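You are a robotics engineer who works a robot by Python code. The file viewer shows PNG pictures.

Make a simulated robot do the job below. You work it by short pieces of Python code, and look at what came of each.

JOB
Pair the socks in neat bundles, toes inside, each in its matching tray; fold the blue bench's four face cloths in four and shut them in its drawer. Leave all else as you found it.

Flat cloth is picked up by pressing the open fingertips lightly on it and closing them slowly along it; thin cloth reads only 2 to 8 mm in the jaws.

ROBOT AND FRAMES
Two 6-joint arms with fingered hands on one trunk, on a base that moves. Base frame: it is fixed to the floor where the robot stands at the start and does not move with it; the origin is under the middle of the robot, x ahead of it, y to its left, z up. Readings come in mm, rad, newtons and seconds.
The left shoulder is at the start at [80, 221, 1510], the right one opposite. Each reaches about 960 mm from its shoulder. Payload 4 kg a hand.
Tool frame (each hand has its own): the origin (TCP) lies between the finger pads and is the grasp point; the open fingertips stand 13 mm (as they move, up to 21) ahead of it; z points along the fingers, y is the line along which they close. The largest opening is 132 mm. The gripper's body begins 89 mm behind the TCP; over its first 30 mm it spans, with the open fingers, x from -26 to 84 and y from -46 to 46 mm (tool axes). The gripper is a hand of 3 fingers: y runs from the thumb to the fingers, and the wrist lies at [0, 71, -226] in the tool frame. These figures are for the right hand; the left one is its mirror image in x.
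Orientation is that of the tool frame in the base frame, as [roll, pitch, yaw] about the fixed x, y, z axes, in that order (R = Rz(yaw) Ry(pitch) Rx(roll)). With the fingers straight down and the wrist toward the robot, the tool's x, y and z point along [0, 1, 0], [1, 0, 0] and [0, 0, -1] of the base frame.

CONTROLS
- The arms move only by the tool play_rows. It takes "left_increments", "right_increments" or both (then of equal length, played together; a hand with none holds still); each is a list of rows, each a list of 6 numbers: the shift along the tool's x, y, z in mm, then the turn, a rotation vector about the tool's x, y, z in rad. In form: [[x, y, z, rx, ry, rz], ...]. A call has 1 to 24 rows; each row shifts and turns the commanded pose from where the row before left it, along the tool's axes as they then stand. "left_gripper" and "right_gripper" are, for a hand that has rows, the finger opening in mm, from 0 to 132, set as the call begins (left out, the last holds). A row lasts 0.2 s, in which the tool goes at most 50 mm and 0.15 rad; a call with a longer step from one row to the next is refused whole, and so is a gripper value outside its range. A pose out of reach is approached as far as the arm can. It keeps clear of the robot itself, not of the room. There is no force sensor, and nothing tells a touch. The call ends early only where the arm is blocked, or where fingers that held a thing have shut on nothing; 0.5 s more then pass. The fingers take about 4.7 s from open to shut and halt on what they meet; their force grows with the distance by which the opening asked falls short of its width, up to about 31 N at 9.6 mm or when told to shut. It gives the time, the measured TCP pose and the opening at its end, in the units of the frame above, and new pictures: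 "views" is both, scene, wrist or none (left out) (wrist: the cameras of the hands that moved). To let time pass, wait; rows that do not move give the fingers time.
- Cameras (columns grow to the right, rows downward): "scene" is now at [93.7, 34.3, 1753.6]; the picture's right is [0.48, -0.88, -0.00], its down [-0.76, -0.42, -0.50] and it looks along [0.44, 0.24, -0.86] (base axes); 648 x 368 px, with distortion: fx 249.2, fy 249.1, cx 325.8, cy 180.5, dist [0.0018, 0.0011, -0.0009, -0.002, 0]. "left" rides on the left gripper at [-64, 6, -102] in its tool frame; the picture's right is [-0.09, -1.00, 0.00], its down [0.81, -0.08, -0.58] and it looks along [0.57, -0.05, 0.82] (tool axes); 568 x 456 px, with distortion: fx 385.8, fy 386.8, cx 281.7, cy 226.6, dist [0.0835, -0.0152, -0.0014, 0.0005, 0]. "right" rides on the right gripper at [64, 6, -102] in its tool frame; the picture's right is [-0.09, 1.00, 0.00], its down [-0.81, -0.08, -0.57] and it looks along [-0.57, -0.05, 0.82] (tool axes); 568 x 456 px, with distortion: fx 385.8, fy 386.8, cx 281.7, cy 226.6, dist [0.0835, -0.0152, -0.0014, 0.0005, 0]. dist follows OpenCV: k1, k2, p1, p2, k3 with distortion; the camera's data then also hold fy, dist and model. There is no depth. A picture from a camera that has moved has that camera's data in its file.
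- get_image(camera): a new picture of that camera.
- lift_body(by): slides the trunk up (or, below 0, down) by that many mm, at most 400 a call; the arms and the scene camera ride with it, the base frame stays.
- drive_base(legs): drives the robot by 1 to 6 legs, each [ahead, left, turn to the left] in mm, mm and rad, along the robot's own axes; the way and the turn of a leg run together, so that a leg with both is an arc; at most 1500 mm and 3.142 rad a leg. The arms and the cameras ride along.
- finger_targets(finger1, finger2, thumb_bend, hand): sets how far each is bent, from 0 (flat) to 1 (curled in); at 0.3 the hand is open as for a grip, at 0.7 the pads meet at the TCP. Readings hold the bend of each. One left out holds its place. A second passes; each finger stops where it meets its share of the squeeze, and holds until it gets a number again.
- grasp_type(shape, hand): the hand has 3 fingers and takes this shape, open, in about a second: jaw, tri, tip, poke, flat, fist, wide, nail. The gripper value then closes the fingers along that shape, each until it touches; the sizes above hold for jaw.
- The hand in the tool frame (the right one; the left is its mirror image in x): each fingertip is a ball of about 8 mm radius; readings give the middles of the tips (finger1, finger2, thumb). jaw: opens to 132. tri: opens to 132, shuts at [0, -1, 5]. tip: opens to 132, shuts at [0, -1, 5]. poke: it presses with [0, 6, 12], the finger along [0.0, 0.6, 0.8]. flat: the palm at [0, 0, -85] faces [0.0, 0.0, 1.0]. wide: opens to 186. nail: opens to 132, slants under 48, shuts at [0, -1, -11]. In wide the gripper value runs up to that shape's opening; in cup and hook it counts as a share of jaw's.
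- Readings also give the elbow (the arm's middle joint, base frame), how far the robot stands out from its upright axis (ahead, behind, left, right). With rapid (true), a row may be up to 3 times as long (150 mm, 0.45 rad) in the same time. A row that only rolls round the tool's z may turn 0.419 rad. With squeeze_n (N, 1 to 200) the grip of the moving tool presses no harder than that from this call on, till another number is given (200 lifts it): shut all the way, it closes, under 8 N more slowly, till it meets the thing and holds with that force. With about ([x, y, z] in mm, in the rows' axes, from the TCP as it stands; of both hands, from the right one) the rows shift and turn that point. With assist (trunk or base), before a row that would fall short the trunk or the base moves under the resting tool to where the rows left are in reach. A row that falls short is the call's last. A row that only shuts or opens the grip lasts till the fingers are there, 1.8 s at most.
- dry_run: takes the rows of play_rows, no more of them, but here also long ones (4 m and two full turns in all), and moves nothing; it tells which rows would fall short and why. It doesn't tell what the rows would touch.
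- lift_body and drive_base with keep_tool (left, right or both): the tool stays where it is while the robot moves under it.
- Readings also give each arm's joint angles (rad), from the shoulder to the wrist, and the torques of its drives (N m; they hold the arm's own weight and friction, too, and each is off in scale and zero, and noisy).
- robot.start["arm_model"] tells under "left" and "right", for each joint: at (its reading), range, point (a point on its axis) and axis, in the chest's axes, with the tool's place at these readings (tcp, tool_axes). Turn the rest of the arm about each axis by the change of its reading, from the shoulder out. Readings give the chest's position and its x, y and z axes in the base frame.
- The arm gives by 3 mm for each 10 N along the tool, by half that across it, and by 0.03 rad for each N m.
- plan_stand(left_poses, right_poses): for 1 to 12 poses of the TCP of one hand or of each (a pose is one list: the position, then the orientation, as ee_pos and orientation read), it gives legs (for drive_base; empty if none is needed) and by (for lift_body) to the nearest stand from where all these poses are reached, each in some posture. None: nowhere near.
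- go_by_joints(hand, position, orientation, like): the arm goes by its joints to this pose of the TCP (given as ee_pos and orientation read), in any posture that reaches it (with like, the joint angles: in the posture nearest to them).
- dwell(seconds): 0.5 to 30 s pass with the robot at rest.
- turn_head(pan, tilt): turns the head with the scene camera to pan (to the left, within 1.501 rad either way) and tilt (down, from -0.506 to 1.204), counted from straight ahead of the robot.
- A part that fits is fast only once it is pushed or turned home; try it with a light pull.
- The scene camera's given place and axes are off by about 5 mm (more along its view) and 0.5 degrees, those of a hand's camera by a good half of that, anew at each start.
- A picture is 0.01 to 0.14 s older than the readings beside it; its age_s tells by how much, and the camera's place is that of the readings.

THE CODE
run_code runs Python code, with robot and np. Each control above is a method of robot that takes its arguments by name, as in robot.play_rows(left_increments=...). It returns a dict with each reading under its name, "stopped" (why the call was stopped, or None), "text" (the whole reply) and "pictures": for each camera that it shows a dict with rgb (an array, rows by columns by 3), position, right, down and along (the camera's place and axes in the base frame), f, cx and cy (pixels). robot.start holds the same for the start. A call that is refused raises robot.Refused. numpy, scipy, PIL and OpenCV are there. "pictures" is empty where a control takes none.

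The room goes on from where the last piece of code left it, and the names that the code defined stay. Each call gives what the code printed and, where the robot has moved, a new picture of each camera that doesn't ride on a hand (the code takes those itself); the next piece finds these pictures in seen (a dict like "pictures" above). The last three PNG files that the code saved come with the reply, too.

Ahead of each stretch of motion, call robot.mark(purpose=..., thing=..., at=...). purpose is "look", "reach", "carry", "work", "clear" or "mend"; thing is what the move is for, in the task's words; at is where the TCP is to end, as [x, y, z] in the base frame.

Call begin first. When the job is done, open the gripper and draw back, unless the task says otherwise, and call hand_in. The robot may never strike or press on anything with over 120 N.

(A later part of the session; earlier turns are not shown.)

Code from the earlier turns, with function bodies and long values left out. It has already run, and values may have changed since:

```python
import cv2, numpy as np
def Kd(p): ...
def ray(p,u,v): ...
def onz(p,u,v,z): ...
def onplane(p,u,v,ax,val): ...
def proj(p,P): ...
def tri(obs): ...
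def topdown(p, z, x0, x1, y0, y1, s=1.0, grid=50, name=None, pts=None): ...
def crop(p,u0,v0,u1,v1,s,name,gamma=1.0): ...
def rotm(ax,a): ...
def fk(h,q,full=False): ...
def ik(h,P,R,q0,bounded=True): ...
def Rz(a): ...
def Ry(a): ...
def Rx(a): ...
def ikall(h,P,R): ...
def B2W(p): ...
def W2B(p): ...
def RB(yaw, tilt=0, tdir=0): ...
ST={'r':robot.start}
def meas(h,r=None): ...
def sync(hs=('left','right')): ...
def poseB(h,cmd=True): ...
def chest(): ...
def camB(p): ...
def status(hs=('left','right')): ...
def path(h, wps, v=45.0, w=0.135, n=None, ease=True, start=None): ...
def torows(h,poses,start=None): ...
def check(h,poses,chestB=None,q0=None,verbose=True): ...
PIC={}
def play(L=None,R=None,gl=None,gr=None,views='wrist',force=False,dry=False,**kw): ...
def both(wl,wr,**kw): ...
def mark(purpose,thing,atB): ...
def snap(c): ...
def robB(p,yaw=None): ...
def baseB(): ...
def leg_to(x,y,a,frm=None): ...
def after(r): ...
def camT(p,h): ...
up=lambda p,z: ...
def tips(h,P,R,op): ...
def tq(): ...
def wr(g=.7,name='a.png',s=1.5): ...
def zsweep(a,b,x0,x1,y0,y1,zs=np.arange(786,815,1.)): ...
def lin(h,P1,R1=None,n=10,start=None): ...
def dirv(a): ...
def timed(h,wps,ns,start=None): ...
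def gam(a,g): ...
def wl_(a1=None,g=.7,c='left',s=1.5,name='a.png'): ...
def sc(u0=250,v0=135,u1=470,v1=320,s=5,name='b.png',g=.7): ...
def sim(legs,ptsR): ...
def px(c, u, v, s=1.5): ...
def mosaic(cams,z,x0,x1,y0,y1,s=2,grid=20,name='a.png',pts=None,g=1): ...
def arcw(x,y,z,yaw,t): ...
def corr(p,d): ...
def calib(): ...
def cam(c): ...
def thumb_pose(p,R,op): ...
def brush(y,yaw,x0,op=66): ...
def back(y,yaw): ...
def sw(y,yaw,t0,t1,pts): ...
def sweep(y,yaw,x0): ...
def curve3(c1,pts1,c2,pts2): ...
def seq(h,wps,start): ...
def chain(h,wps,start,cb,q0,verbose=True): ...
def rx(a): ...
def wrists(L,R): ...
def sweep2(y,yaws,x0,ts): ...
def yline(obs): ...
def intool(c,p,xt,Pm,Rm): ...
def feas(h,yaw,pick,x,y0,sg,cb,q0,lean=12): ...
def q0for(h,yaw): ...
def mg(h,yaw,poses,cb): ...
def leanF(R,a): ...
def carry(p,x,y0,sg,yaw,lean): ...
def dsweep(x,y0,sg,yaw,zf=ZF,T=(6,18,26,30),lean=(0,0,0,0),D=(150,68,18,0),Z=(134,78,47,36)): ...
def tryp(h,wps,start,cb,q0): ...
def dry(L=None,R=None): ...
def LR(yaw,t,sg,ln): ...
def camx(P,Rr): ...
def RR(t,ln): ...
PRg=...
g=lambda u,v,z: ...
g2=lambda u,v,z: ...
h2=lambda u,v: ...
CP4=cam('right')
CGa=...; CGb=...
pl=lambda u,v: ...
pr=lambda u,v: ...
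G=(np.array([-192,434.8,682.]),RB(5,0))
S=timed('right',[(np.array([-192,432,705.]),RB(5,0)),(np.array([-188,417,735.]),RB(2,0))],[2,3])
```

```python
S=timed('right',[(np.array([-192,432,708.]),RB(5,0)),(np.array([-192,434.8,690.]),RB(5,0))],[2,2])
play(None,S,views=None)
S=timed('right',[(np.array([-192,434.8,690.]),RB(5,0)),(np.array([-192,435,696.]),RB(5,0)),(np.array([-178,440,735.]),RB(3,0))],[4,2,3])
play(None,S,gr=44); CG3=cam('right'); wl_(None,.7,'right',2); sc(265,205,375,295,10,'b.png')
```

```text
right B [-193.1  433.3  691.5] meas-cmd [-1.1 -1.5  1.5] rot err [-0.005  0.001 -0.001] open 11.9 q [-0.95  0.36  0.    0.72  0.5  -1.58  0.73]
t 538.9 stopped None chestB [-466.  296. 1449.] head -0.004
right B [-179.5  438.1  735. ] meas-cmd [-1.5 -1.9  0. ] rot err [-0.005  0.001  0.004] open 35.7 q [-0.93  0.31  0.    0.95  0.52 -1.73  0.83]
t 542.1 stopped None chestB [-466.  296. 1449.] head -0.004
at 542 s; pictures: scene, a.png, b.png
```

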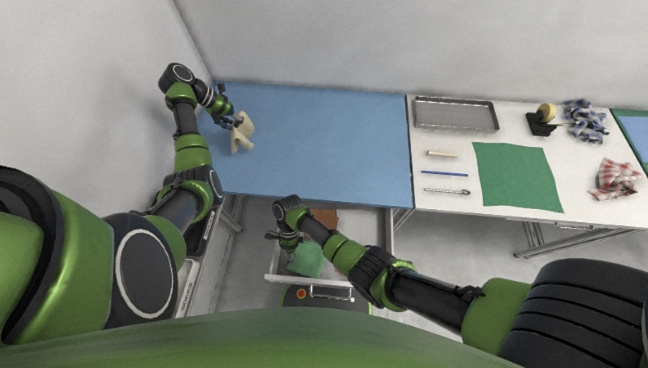

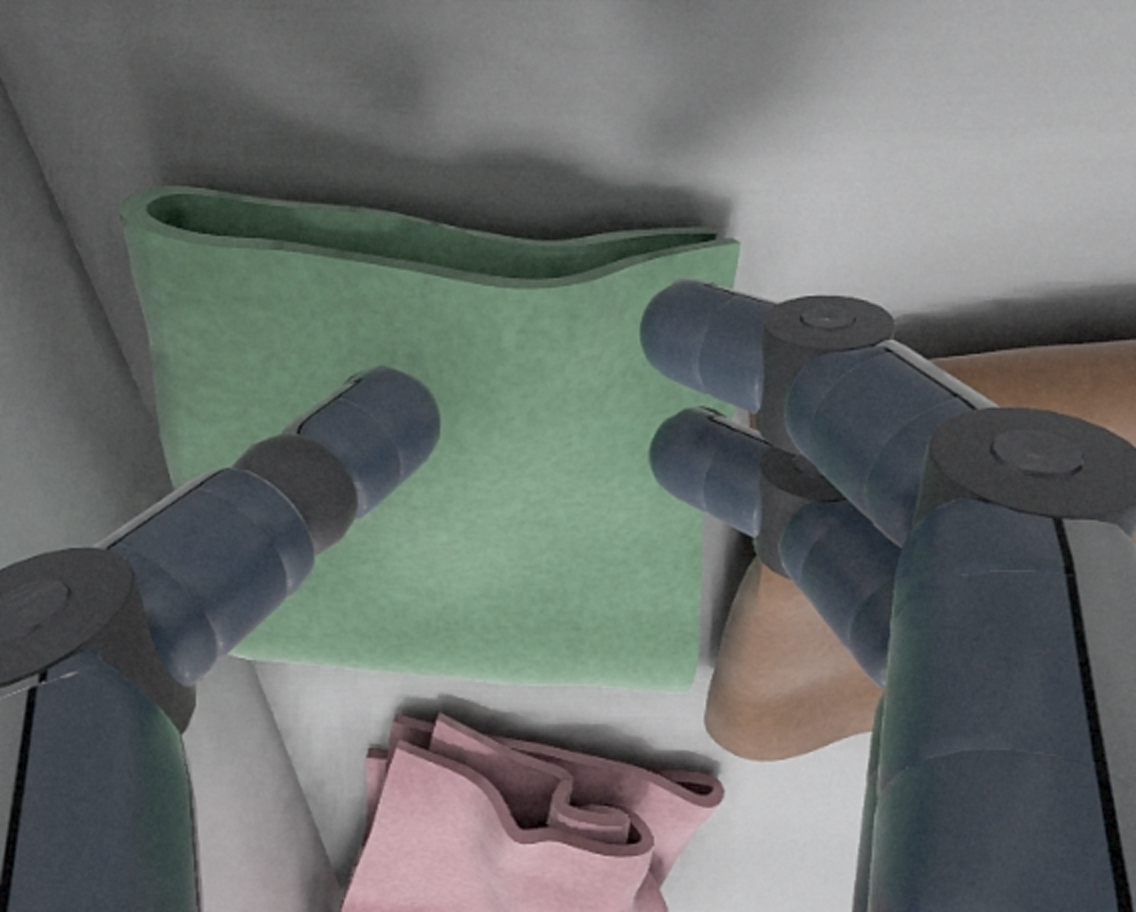

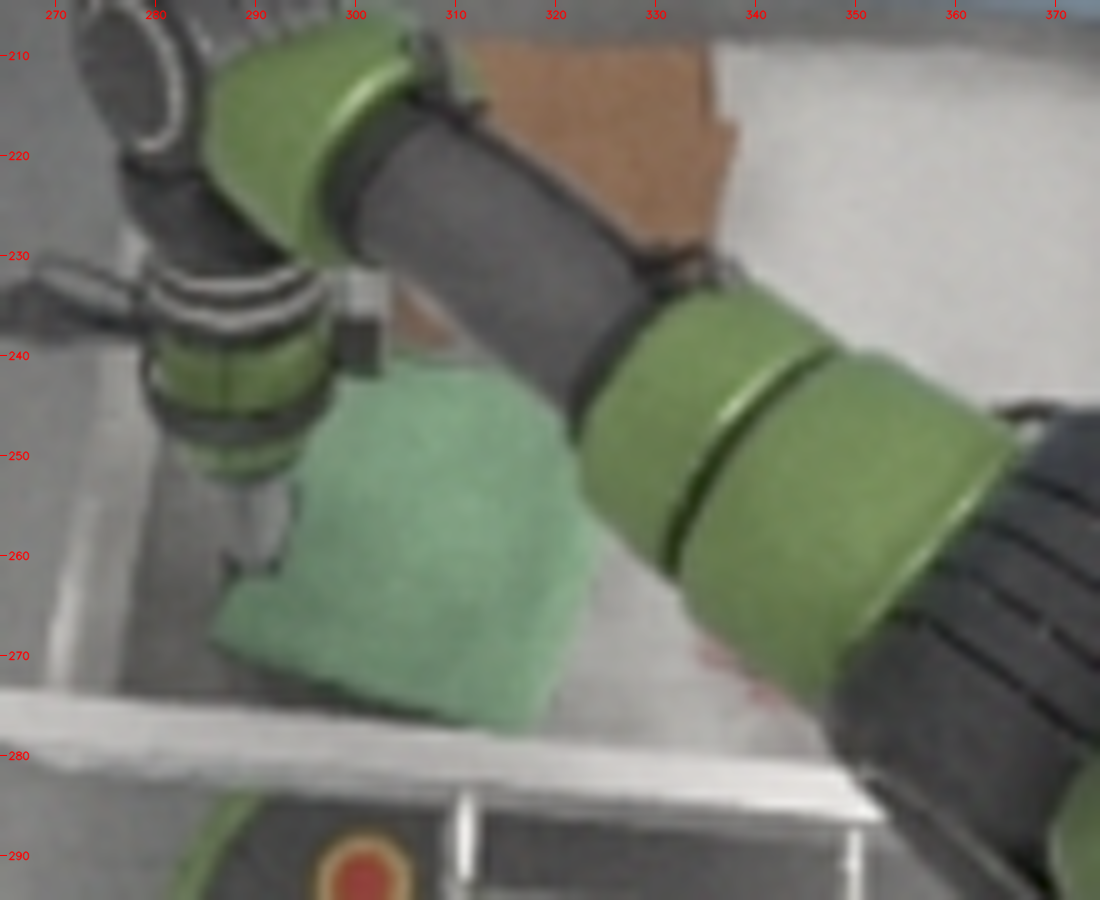

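```python
snap('right'); CG3=cam('right')
for nm,p,z in [('top far',(738,241),678),('2nd far',(717,234),671),('top hem',(540,286),686),('loop',(122,215),680),('fold near',(232,655),682),('fold far',(694,688),680),('fold mid',(470,680),682)]:
    print(nm,np.round(onz(CG3,*h2(*p),z)))
print('before')
for nm,p,z in [('top far',(1381,167),678),('loop',(950,215),680),('fold near',(1060,490),682),('fold far',(1398,492),680),('fold mid',(1230,500),682)]:
    print(nm,np.round(onz(CGb,*pr(*p),z)))
mosaic([CGb,CG3],678,-310,-100,280,510,s=3,grid=20,name='a.png',g=.7)
crop(CG3,300,90,450,300,5,'b.png',gamma=.6)
```

```text
top far [-140.  445.  678.]
2nd far [-144.  444.  671.]
top hem [-182.  440.  686.]
loop [-264.  454.  680.]
fold near [-278.  326.  682.]
fold far [-141.  303.  680.]
fold mid [-210.  312.  682.]
before
top far [-145.  444.  678.]
loop [-274.  441.  680.]
fold near [-277.  320.  682.]
fold far [-135.  303.  680.]
fold mid [-207.  306.  682.]
at 542 s; pictures: a.png, b.png
```

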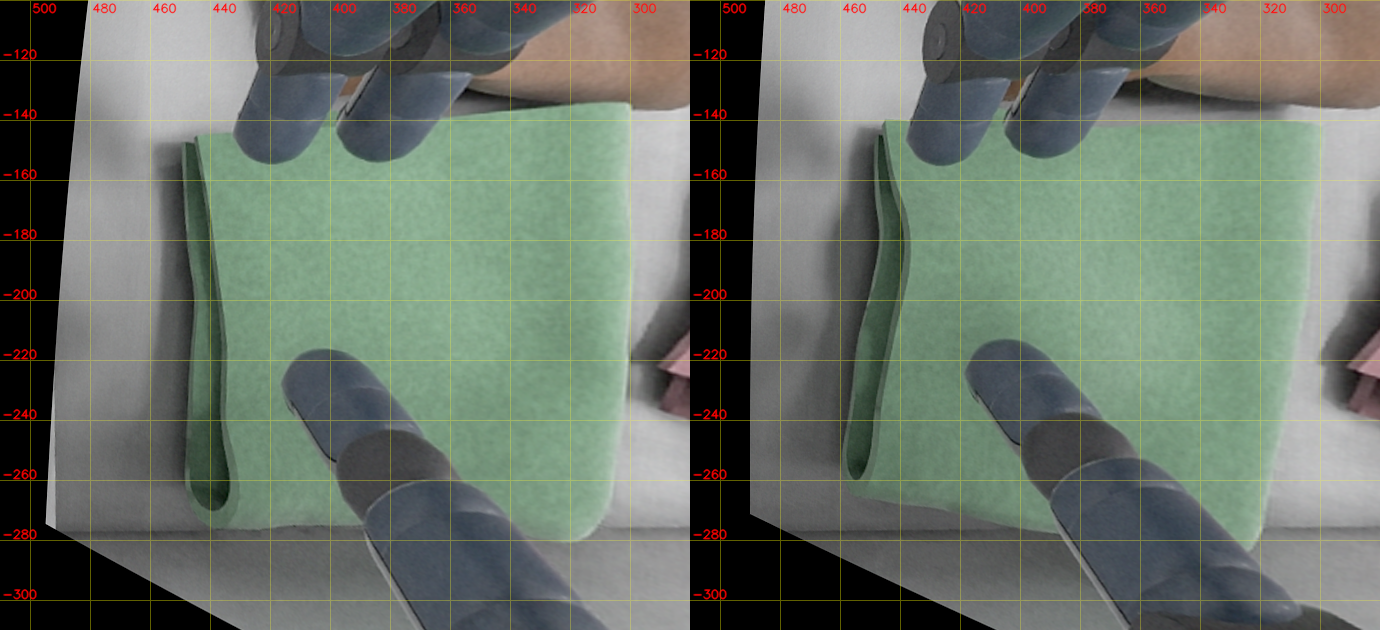

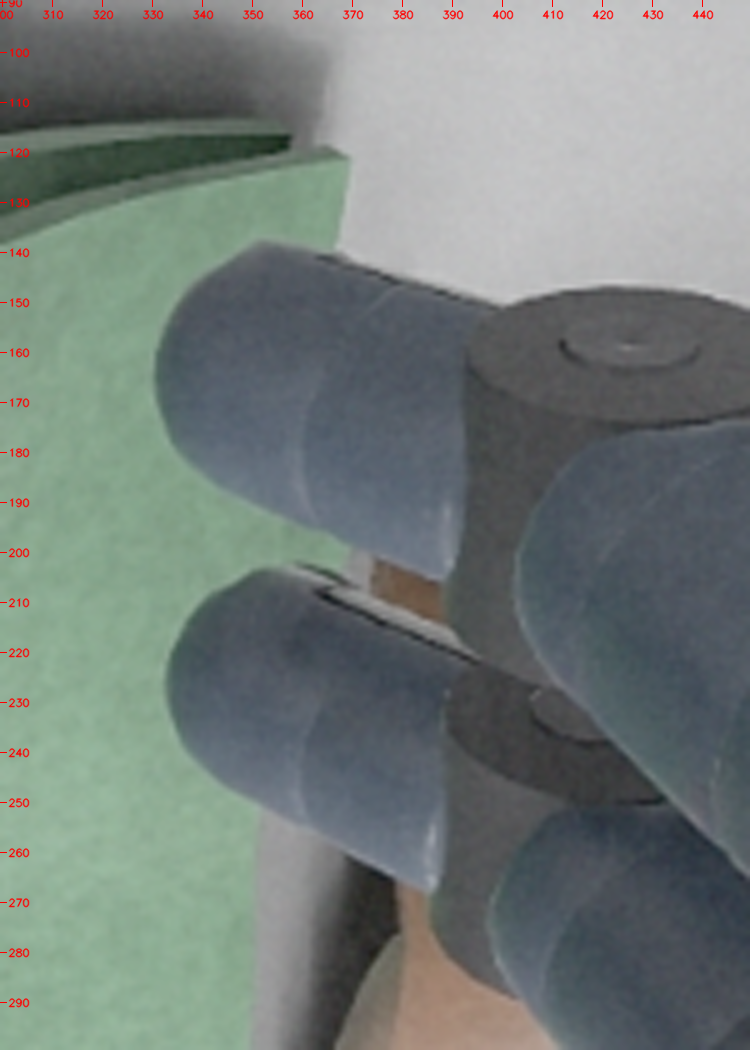

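```python
G=(np.array([-168,440.3,683.]),RB(4,0))
S=timed('right',[(np.array([-168,440.5,698.]),RB(4,0)),G],[3,2])
mark('mend','green face cloth',G[0])
if dry(R=S):
    play(None,S,gr=37); a1=PIC['right']['rgb'].copy(); print(ST['r']['right_fingertips'])
    play(R=[G]*8,gr=0); wl_(a1,.7,'right',1.5,'b.png'); print(ST['r']['right_fingertips'])
```

```text
right B [-168.3  439.9  686. ] meas-cmd [-0.3 -0.4  3. ] rot err [-0.006  0.01  -0.004] open 37.4 q [-0.91  0.52  0.    0.43  0.5  -1.48  0.65]
t 543.7 stopped None chestB [-467.  296. 1449.] head -0.004
[[12.6, 26.5, 5.2], [-11.9, 25.4, 5.1], [0.1, -28.0, 3.7]]
right B [-168.9  440.   684.6] meas-cmd [-0.9 -0.3  1.6] rot err [-0.005  0.006 -0.005] open 10.9 q [-0.91  0.51  0.    0.44  0.5  -1.48  0.65]
t 547.7 stopped None chestB [-466.  297. 1449.] head -0.004
[[11.8, -4.3, 2.5], [-12.3, 0.9, 4.8], [-0.8, -20.5, 1.7]]
at 548 s; pictures: scene, b.png
```

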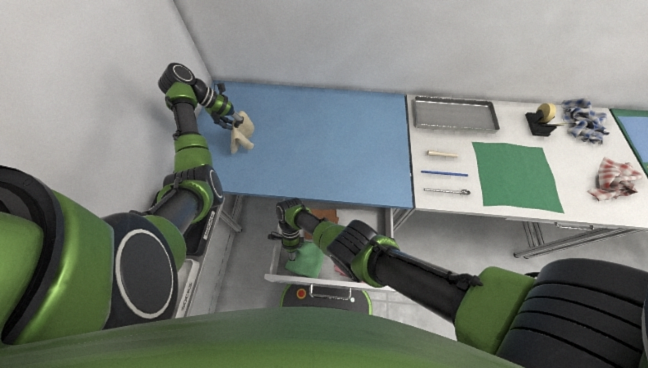

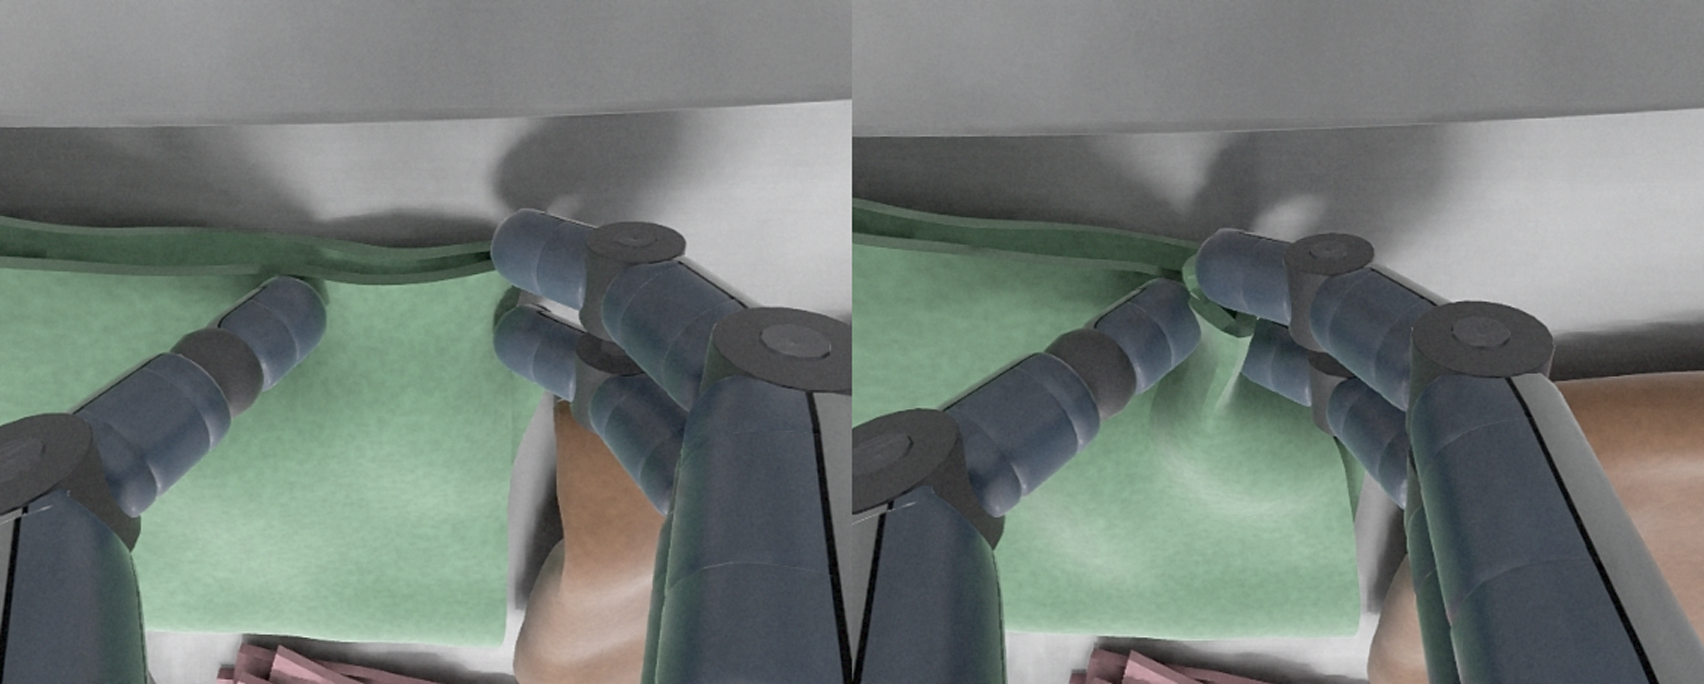

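```python
S=timed('right',[(np.array([-169,438,705.]),RB(4,0)),(np.array([-172,417,736.]),RB(0,0))],[2,3])
if dry(R=S):
    play(None,S); CG4=cam('right'); wl_(None,.7,'right',2); print(ST['r']['right_fingertips'])
```

```text
right B [-173.4  415.2  736.3] meas-cmd [-1.4 -1.8  0.3] rot err [-0.003 -0.     0.002] open 10.5 q [-0.88  0.25  0.    1.04  0.52 -1.75  0.85]
t 549.3 stopped None chestB [-466.  296. 1449.] head -0.004
[[11.8, -4.3, 2.5], [-12.3, 0.9, 4.8], [0.1, -18.9, 2.0]]
at 550 s; pictures: scene, a.png
```

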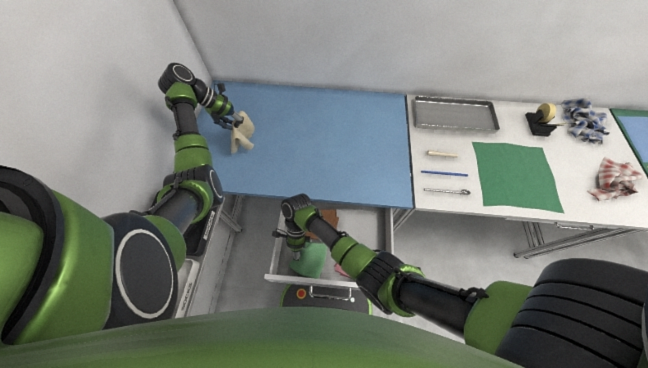

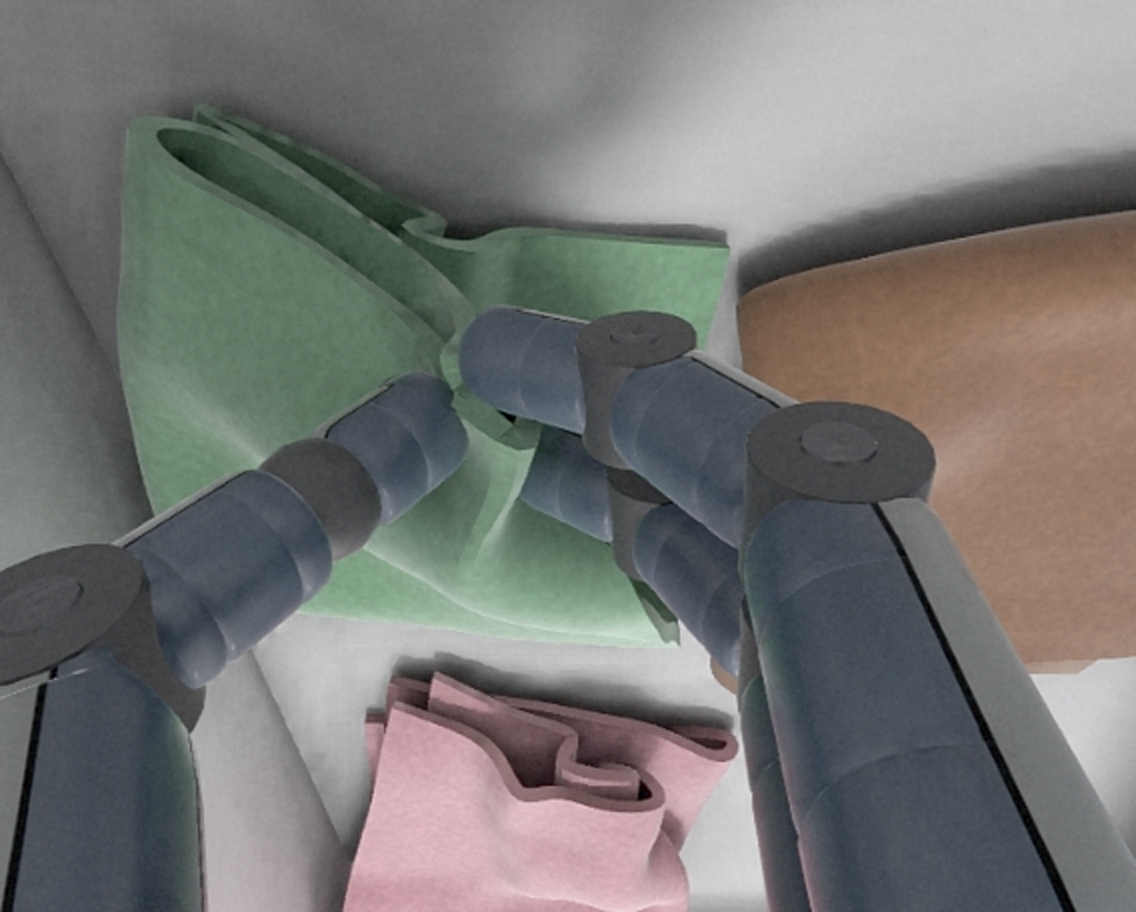

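```python
for nm,p,z in [('low far',(727,247),672),('low hem',(540,232),672),('pleat',(425,222),675),('low loop',(200,108),672),('up loop',(130,125),684),('fold far',(678,640),678),('fold near',(303,612),682)]:
    print(nm,np.round(onz(CG4,*h2(*p),z)))
crop(CG4,50,40,380,230,4,'b.png',gamma=.6)
```

```text
low far [-135.  417.  672.]
low hem [-175.  424.  672.]
pleat [-199.  429.  675.]
low loop [-239.  453.  672.]
up loop [-247.  453.  684.]
fold far [-146.  297.  678.]
fold near [-253.  323.  682.]
at 550 s; pictures: b.png
```

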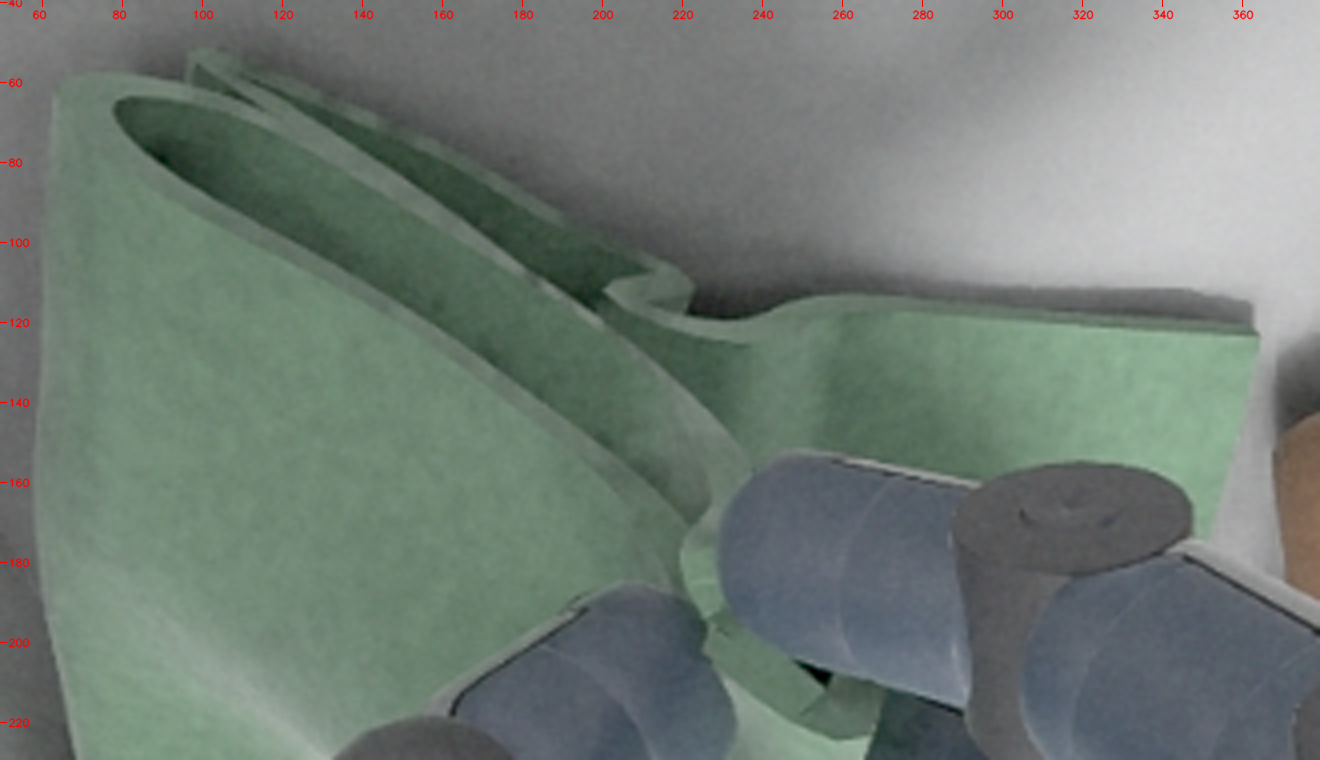

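```python
E=np.array([-158,418.5,695.]); Rr=RB(-8,0)
S=timed('right',[(np.array([-170,410,730.]),RB(-5,0)),(np.array([-161,416,708.]),Rr),(E,Rr)],[2,2,2])
mark('mend','green face cloth',E)
if dry(R=S):
    play(None,S); a1=PIC['right']['rgb'].copy()
    S=timed('right',[(E+[-3,0,0],Rr),(E+[-5,1,8],Rr),(np.array([-172,430,750.]),RB(-4,0))],[5,2,3])
    mark('clear','green face cloth',S[-1][0])
    play(None,S,gr=46); CG5=cam('right'); wl_(a1,.7,'right',1.5); sc(265,205,375,295,10,'b.png')
```

```text
right B [-159.2  417.1  695.8] meas-cmd [-1.2 -1.4  0.8] rot err [-0.005  0.002 -0.   ] open 10.2 q [-0.85  0.34  0.    0.78  0.56 -1.56  0.84]
t 551.5 stopped None chestB [-466.  296. 1449.] head -0.004
right B [-173.4  427.9  750.6] meas-cmd [-1.4 -2.1  0.6] rot err [-0.004 -0.001 -0.002] open 45.6 q [-0.89  0.25  0.    1.09  0.56 -1.75  0.94]
t 554.6 stopped None chestB [-466.  296. 1449.] head -0.004
at 555 s; pictures: scene, a.png, b.png
```

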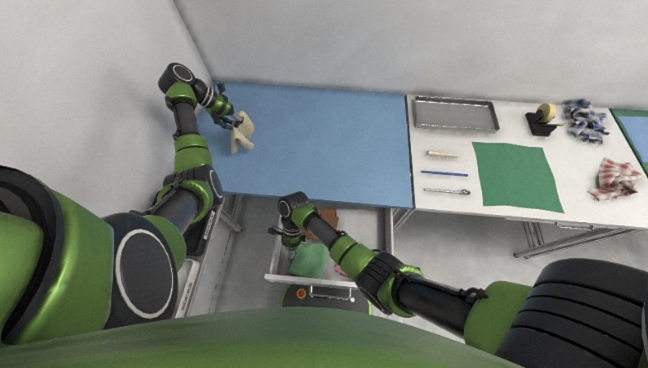

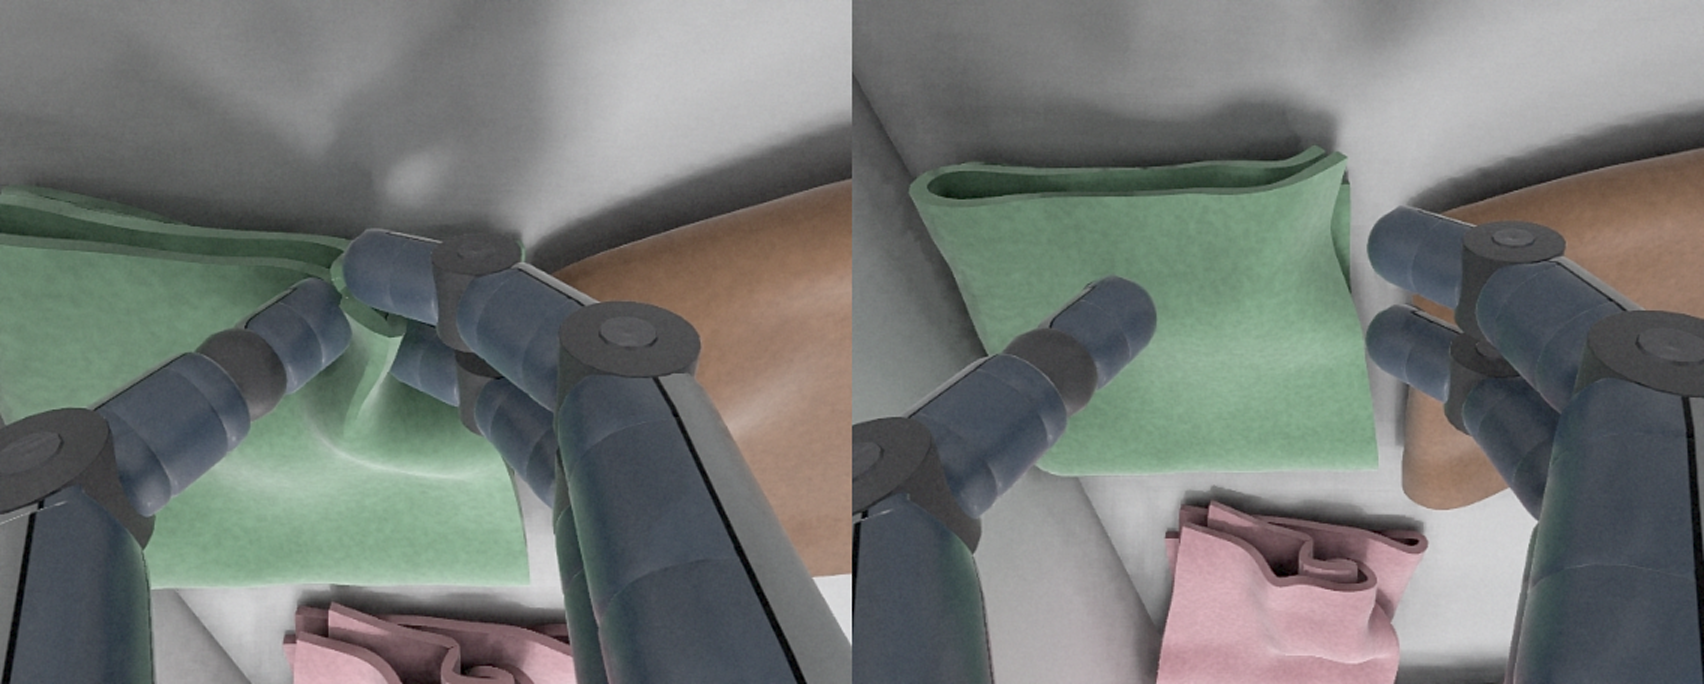

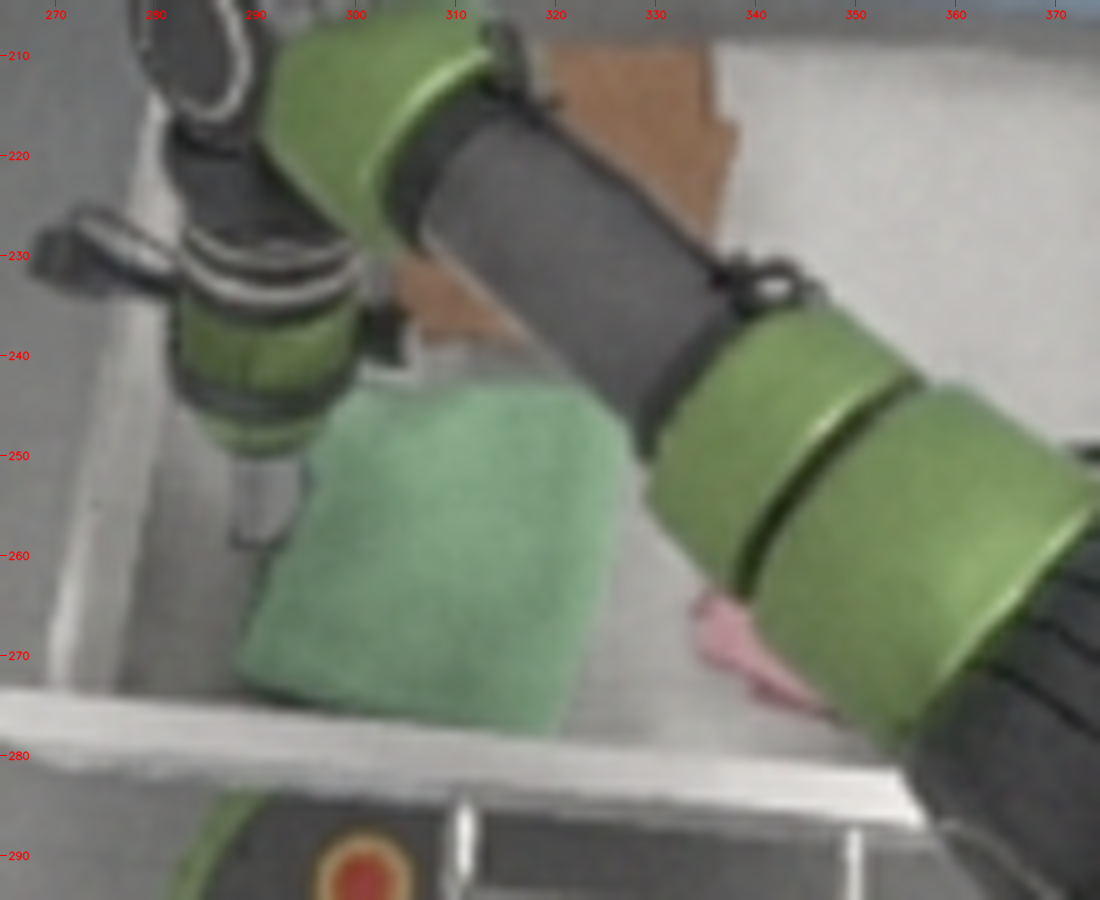

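```python
for nm,p,z in [('top far',(1346,157),676),('2nd far',(1322,147),670),('low far',(1350,184),671),('loop',(912,190),682),('fold far',(1377,466),680)]:
    print(nm,np.round(onz(CG5,*pr(*p),z)))
crop(CG4,170,320,390,456,5,'b.png',gamma=.6)
# tuck profile of pink, triangulated
k=lambda u,v:(170+(u+.5)/5-.5,320+(v+.5)/5-.5)
print(np.round(onz(CP4,*h2(480,297),685)))
```

```text
top far [-148.  433.  676.]
2nd far [-154.  436.  670.]
low far [-147.  423.  671.]
loop [-276.  445.  682.]
fold far [-147.  302.  680.]
[-188.  252.  685.]
at 555 s; pictures: b.png
```

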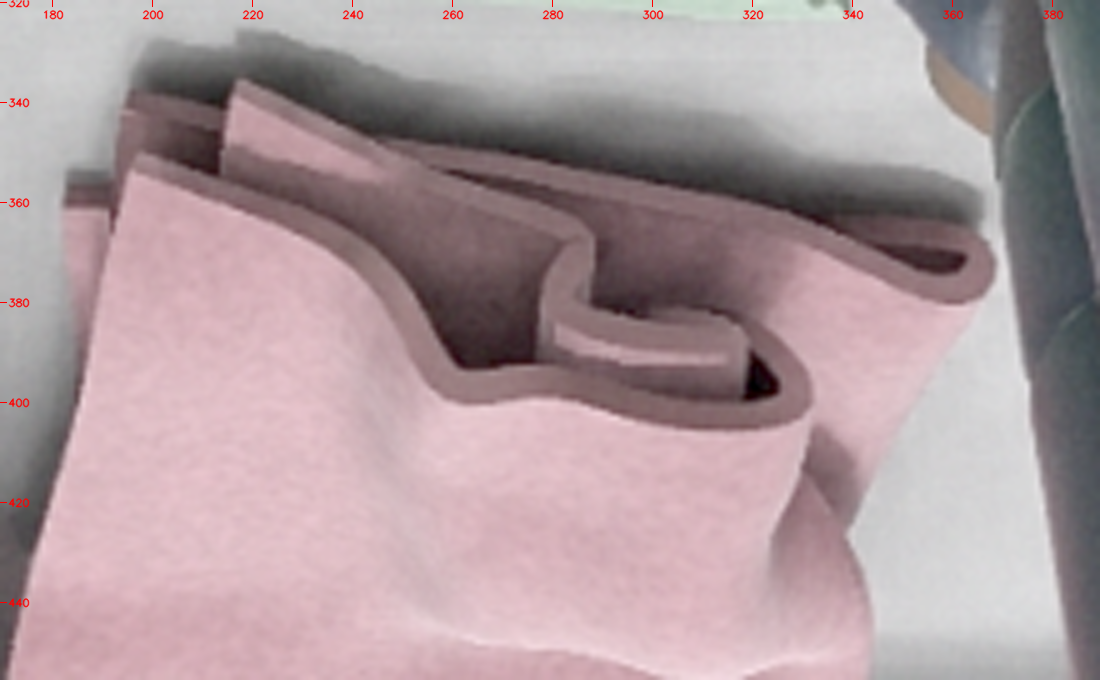

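```python
Rr=RB(-23,9,-23)
G=thumb_pose([-218.5,248.5,686.5],Rr,34); print(np.round(G[0]),[np.round(t) for t in tips('right',G[0],Rr,34)])
S=path('right',[(np.array([-185,330,760.]),RB(-12,4,-23)),(G[0]+[-2,4,35],Rr),G],v=42)
mark('mend','pink face cloth',G[0])
print(len(S))
if dry(R=S):
    play(None,S,gr=34); a1=PIC['right']['rgb'].copy(); wl_(None,.7,'right',2); print(ST['r']['right_fingertips'])
```

```text
[-195.  239.  695.] [array([-167.,  240.,  693.]), array([-177.,  218.,  693.]), array([-218.,  248.,  686.])]
7
right B [-197.   237.1  696.6] meas-cmd [-1.6 -1.6  2.1] rot err [ 0.    -0.004 -0.001] open 34.0 q [-0.6  -0.22  0.    1.47  0.44 -1.56  0.92]
t 556.6 stopped None chestB [-467.  296. 1449.] head -0.004
[[12.2, 25.0, 4.9], [-12.2, 25.4, 5.1], [0.5, -25.3, 4.7]]
at 557 s; pictures: scene, a.png
```

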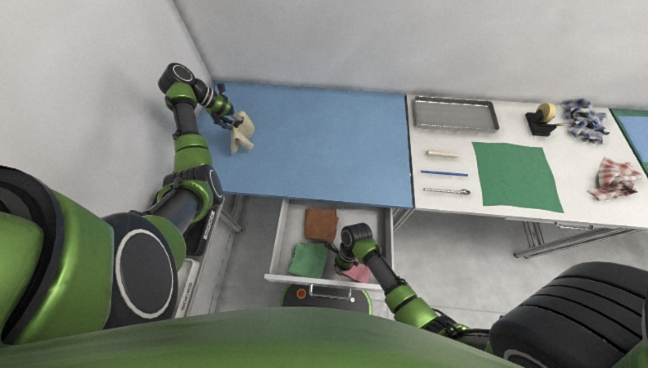

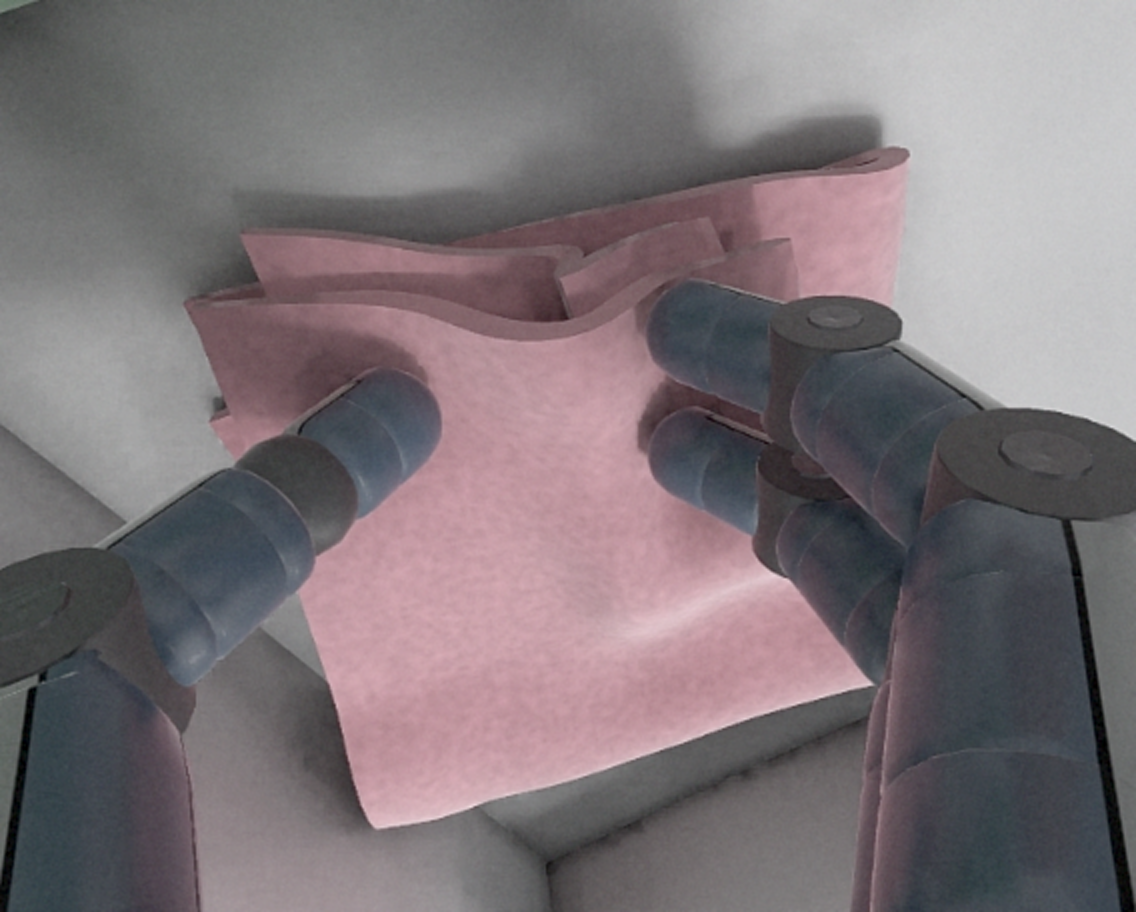

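```python
P,Rr=poseB('right')
play(R=[(P,Rr)]*7,gr=0); a1=PIC['right']['rgb'].copy(); print(ST['r']['right_fingertips'])
S=timed('right',[(P+[0,-5,32],RB(-23,4,-23))],[3])
if dry(R=S):
    play(None,S); wl_(a1,.7,'right',1.5); sc(290,205,400,295,10,'b.png')
```

```text
right B [-197.2  236.8  696.6] meas-cmd [-1.7 -1.9  2.1] rot err [-0.001 -0.003  0.001] open 0.0 q [-0.6  -0.22  0.    1.47  0.44 -1.56  0.92]
t 560.2 stopped None chestB [-467.  295. 1449.] head -0.004
[[12.4, 4.8, 6.6], [-12.6, 5.2, 6.5], [-0.3, -8.1, 3.7]]
right B [-197.5  231.8  727.8] meas-cmd [-2.  -1.9  1.3] rot err [ 0.001 -0.002  0.004] open 0.0 q [-0.52 -0.22  0.    1.56  0.49 -1.73  0.89]
t 561.3 stopped None chestB [-467.  295. 1449.] head -0.004
at 561 s; pictures: scene, a.png, b.png
```

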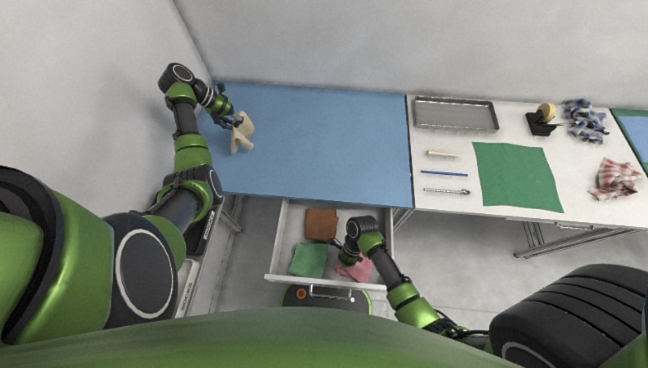

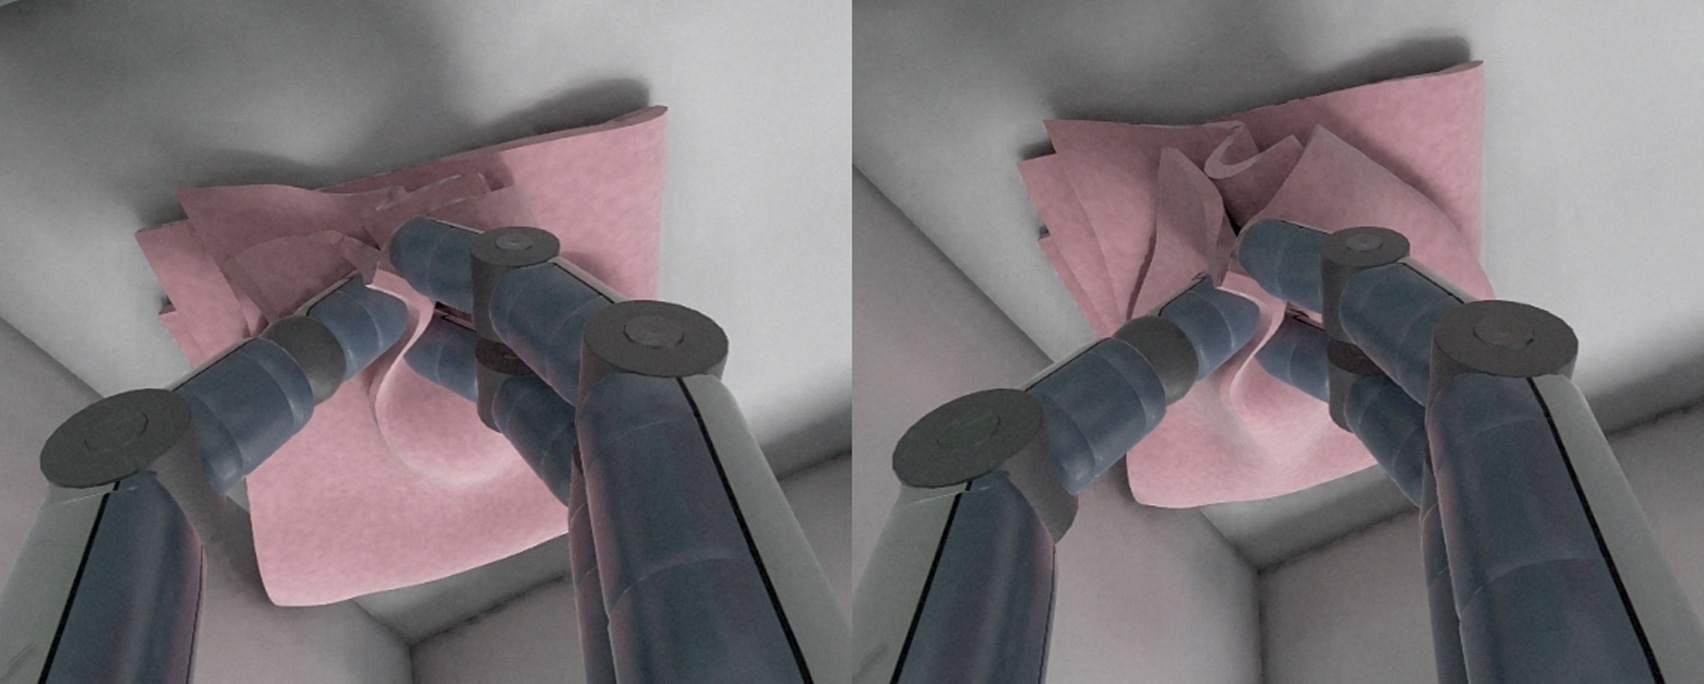

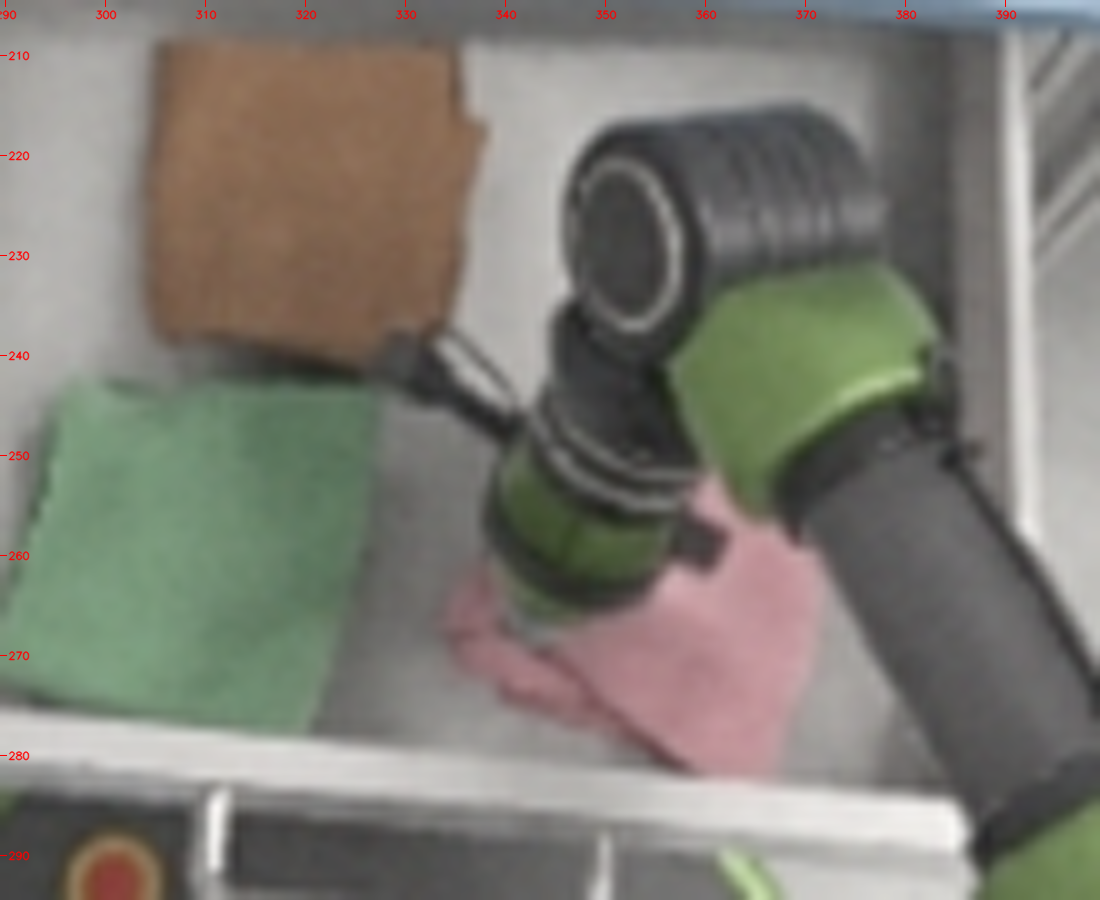

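```python
snap('right'); CP5=cam('right'); crop(CP5,100,30,430,220,4,'a.png',gamma=.8)
```

```text
at 561 s; pictures: a.png
```

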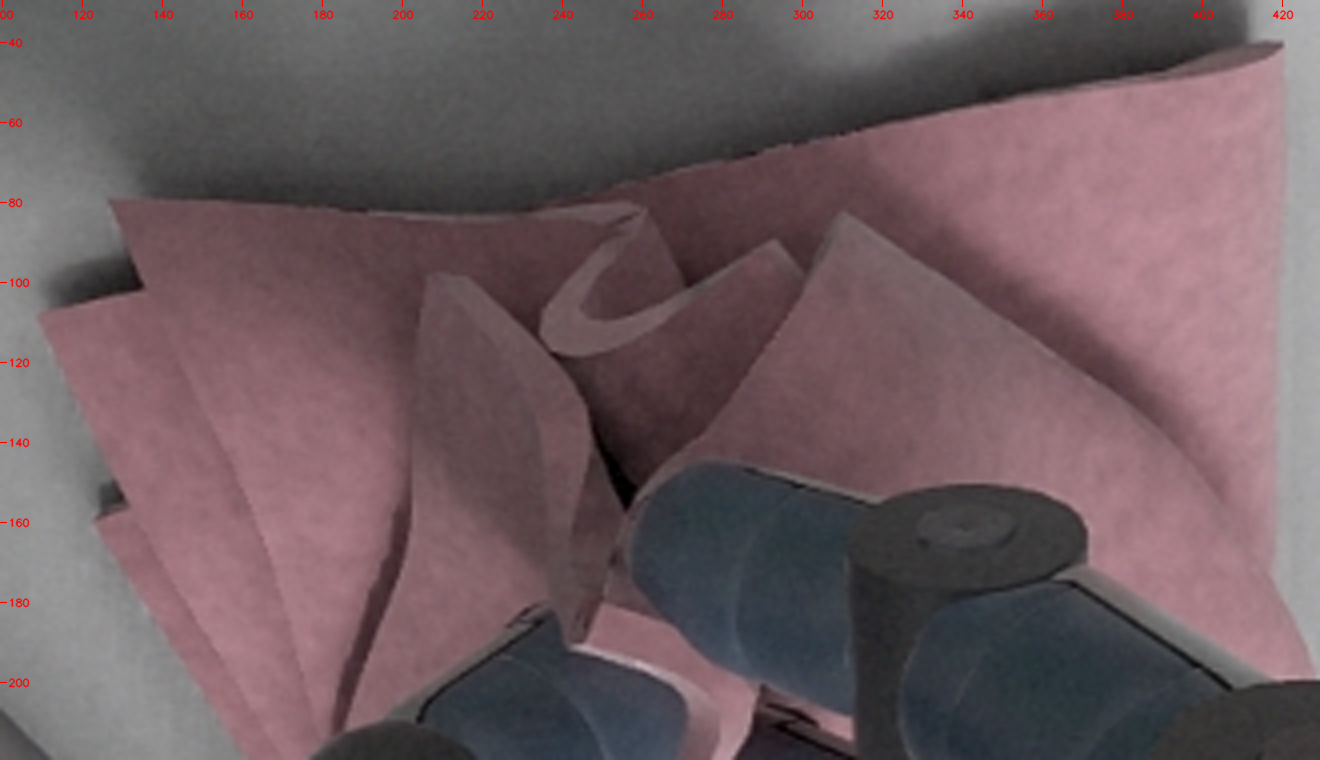

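```python
S=timed('right',[(np.array([-180,222,744.]),RB(-23,0)),(np.array([-152,208,746.]),RB(-23,0))],[2,3])
mark('mend','pink face cloth',S[-1][0])
if dry(R=S):
    play(None,S); CP6=cam('right'); wl_(None,.8,'right',2); sc(290,205,400,295,10,'b.png')
```

```text
right B [-153.9  206.1  747.1] meas-cmd [-1.9 -1.9  1.1] rot err [ 0.001 -0.002 -0.003] open 0.0 q [-0.34 -0.13  0.    1.52  0.48 -1.9   0.78]
t 562.8 stopped None chestB [-466.  295. 1449.] head -0.004
at 563 s; pictures: scene, a.png, b.png
```

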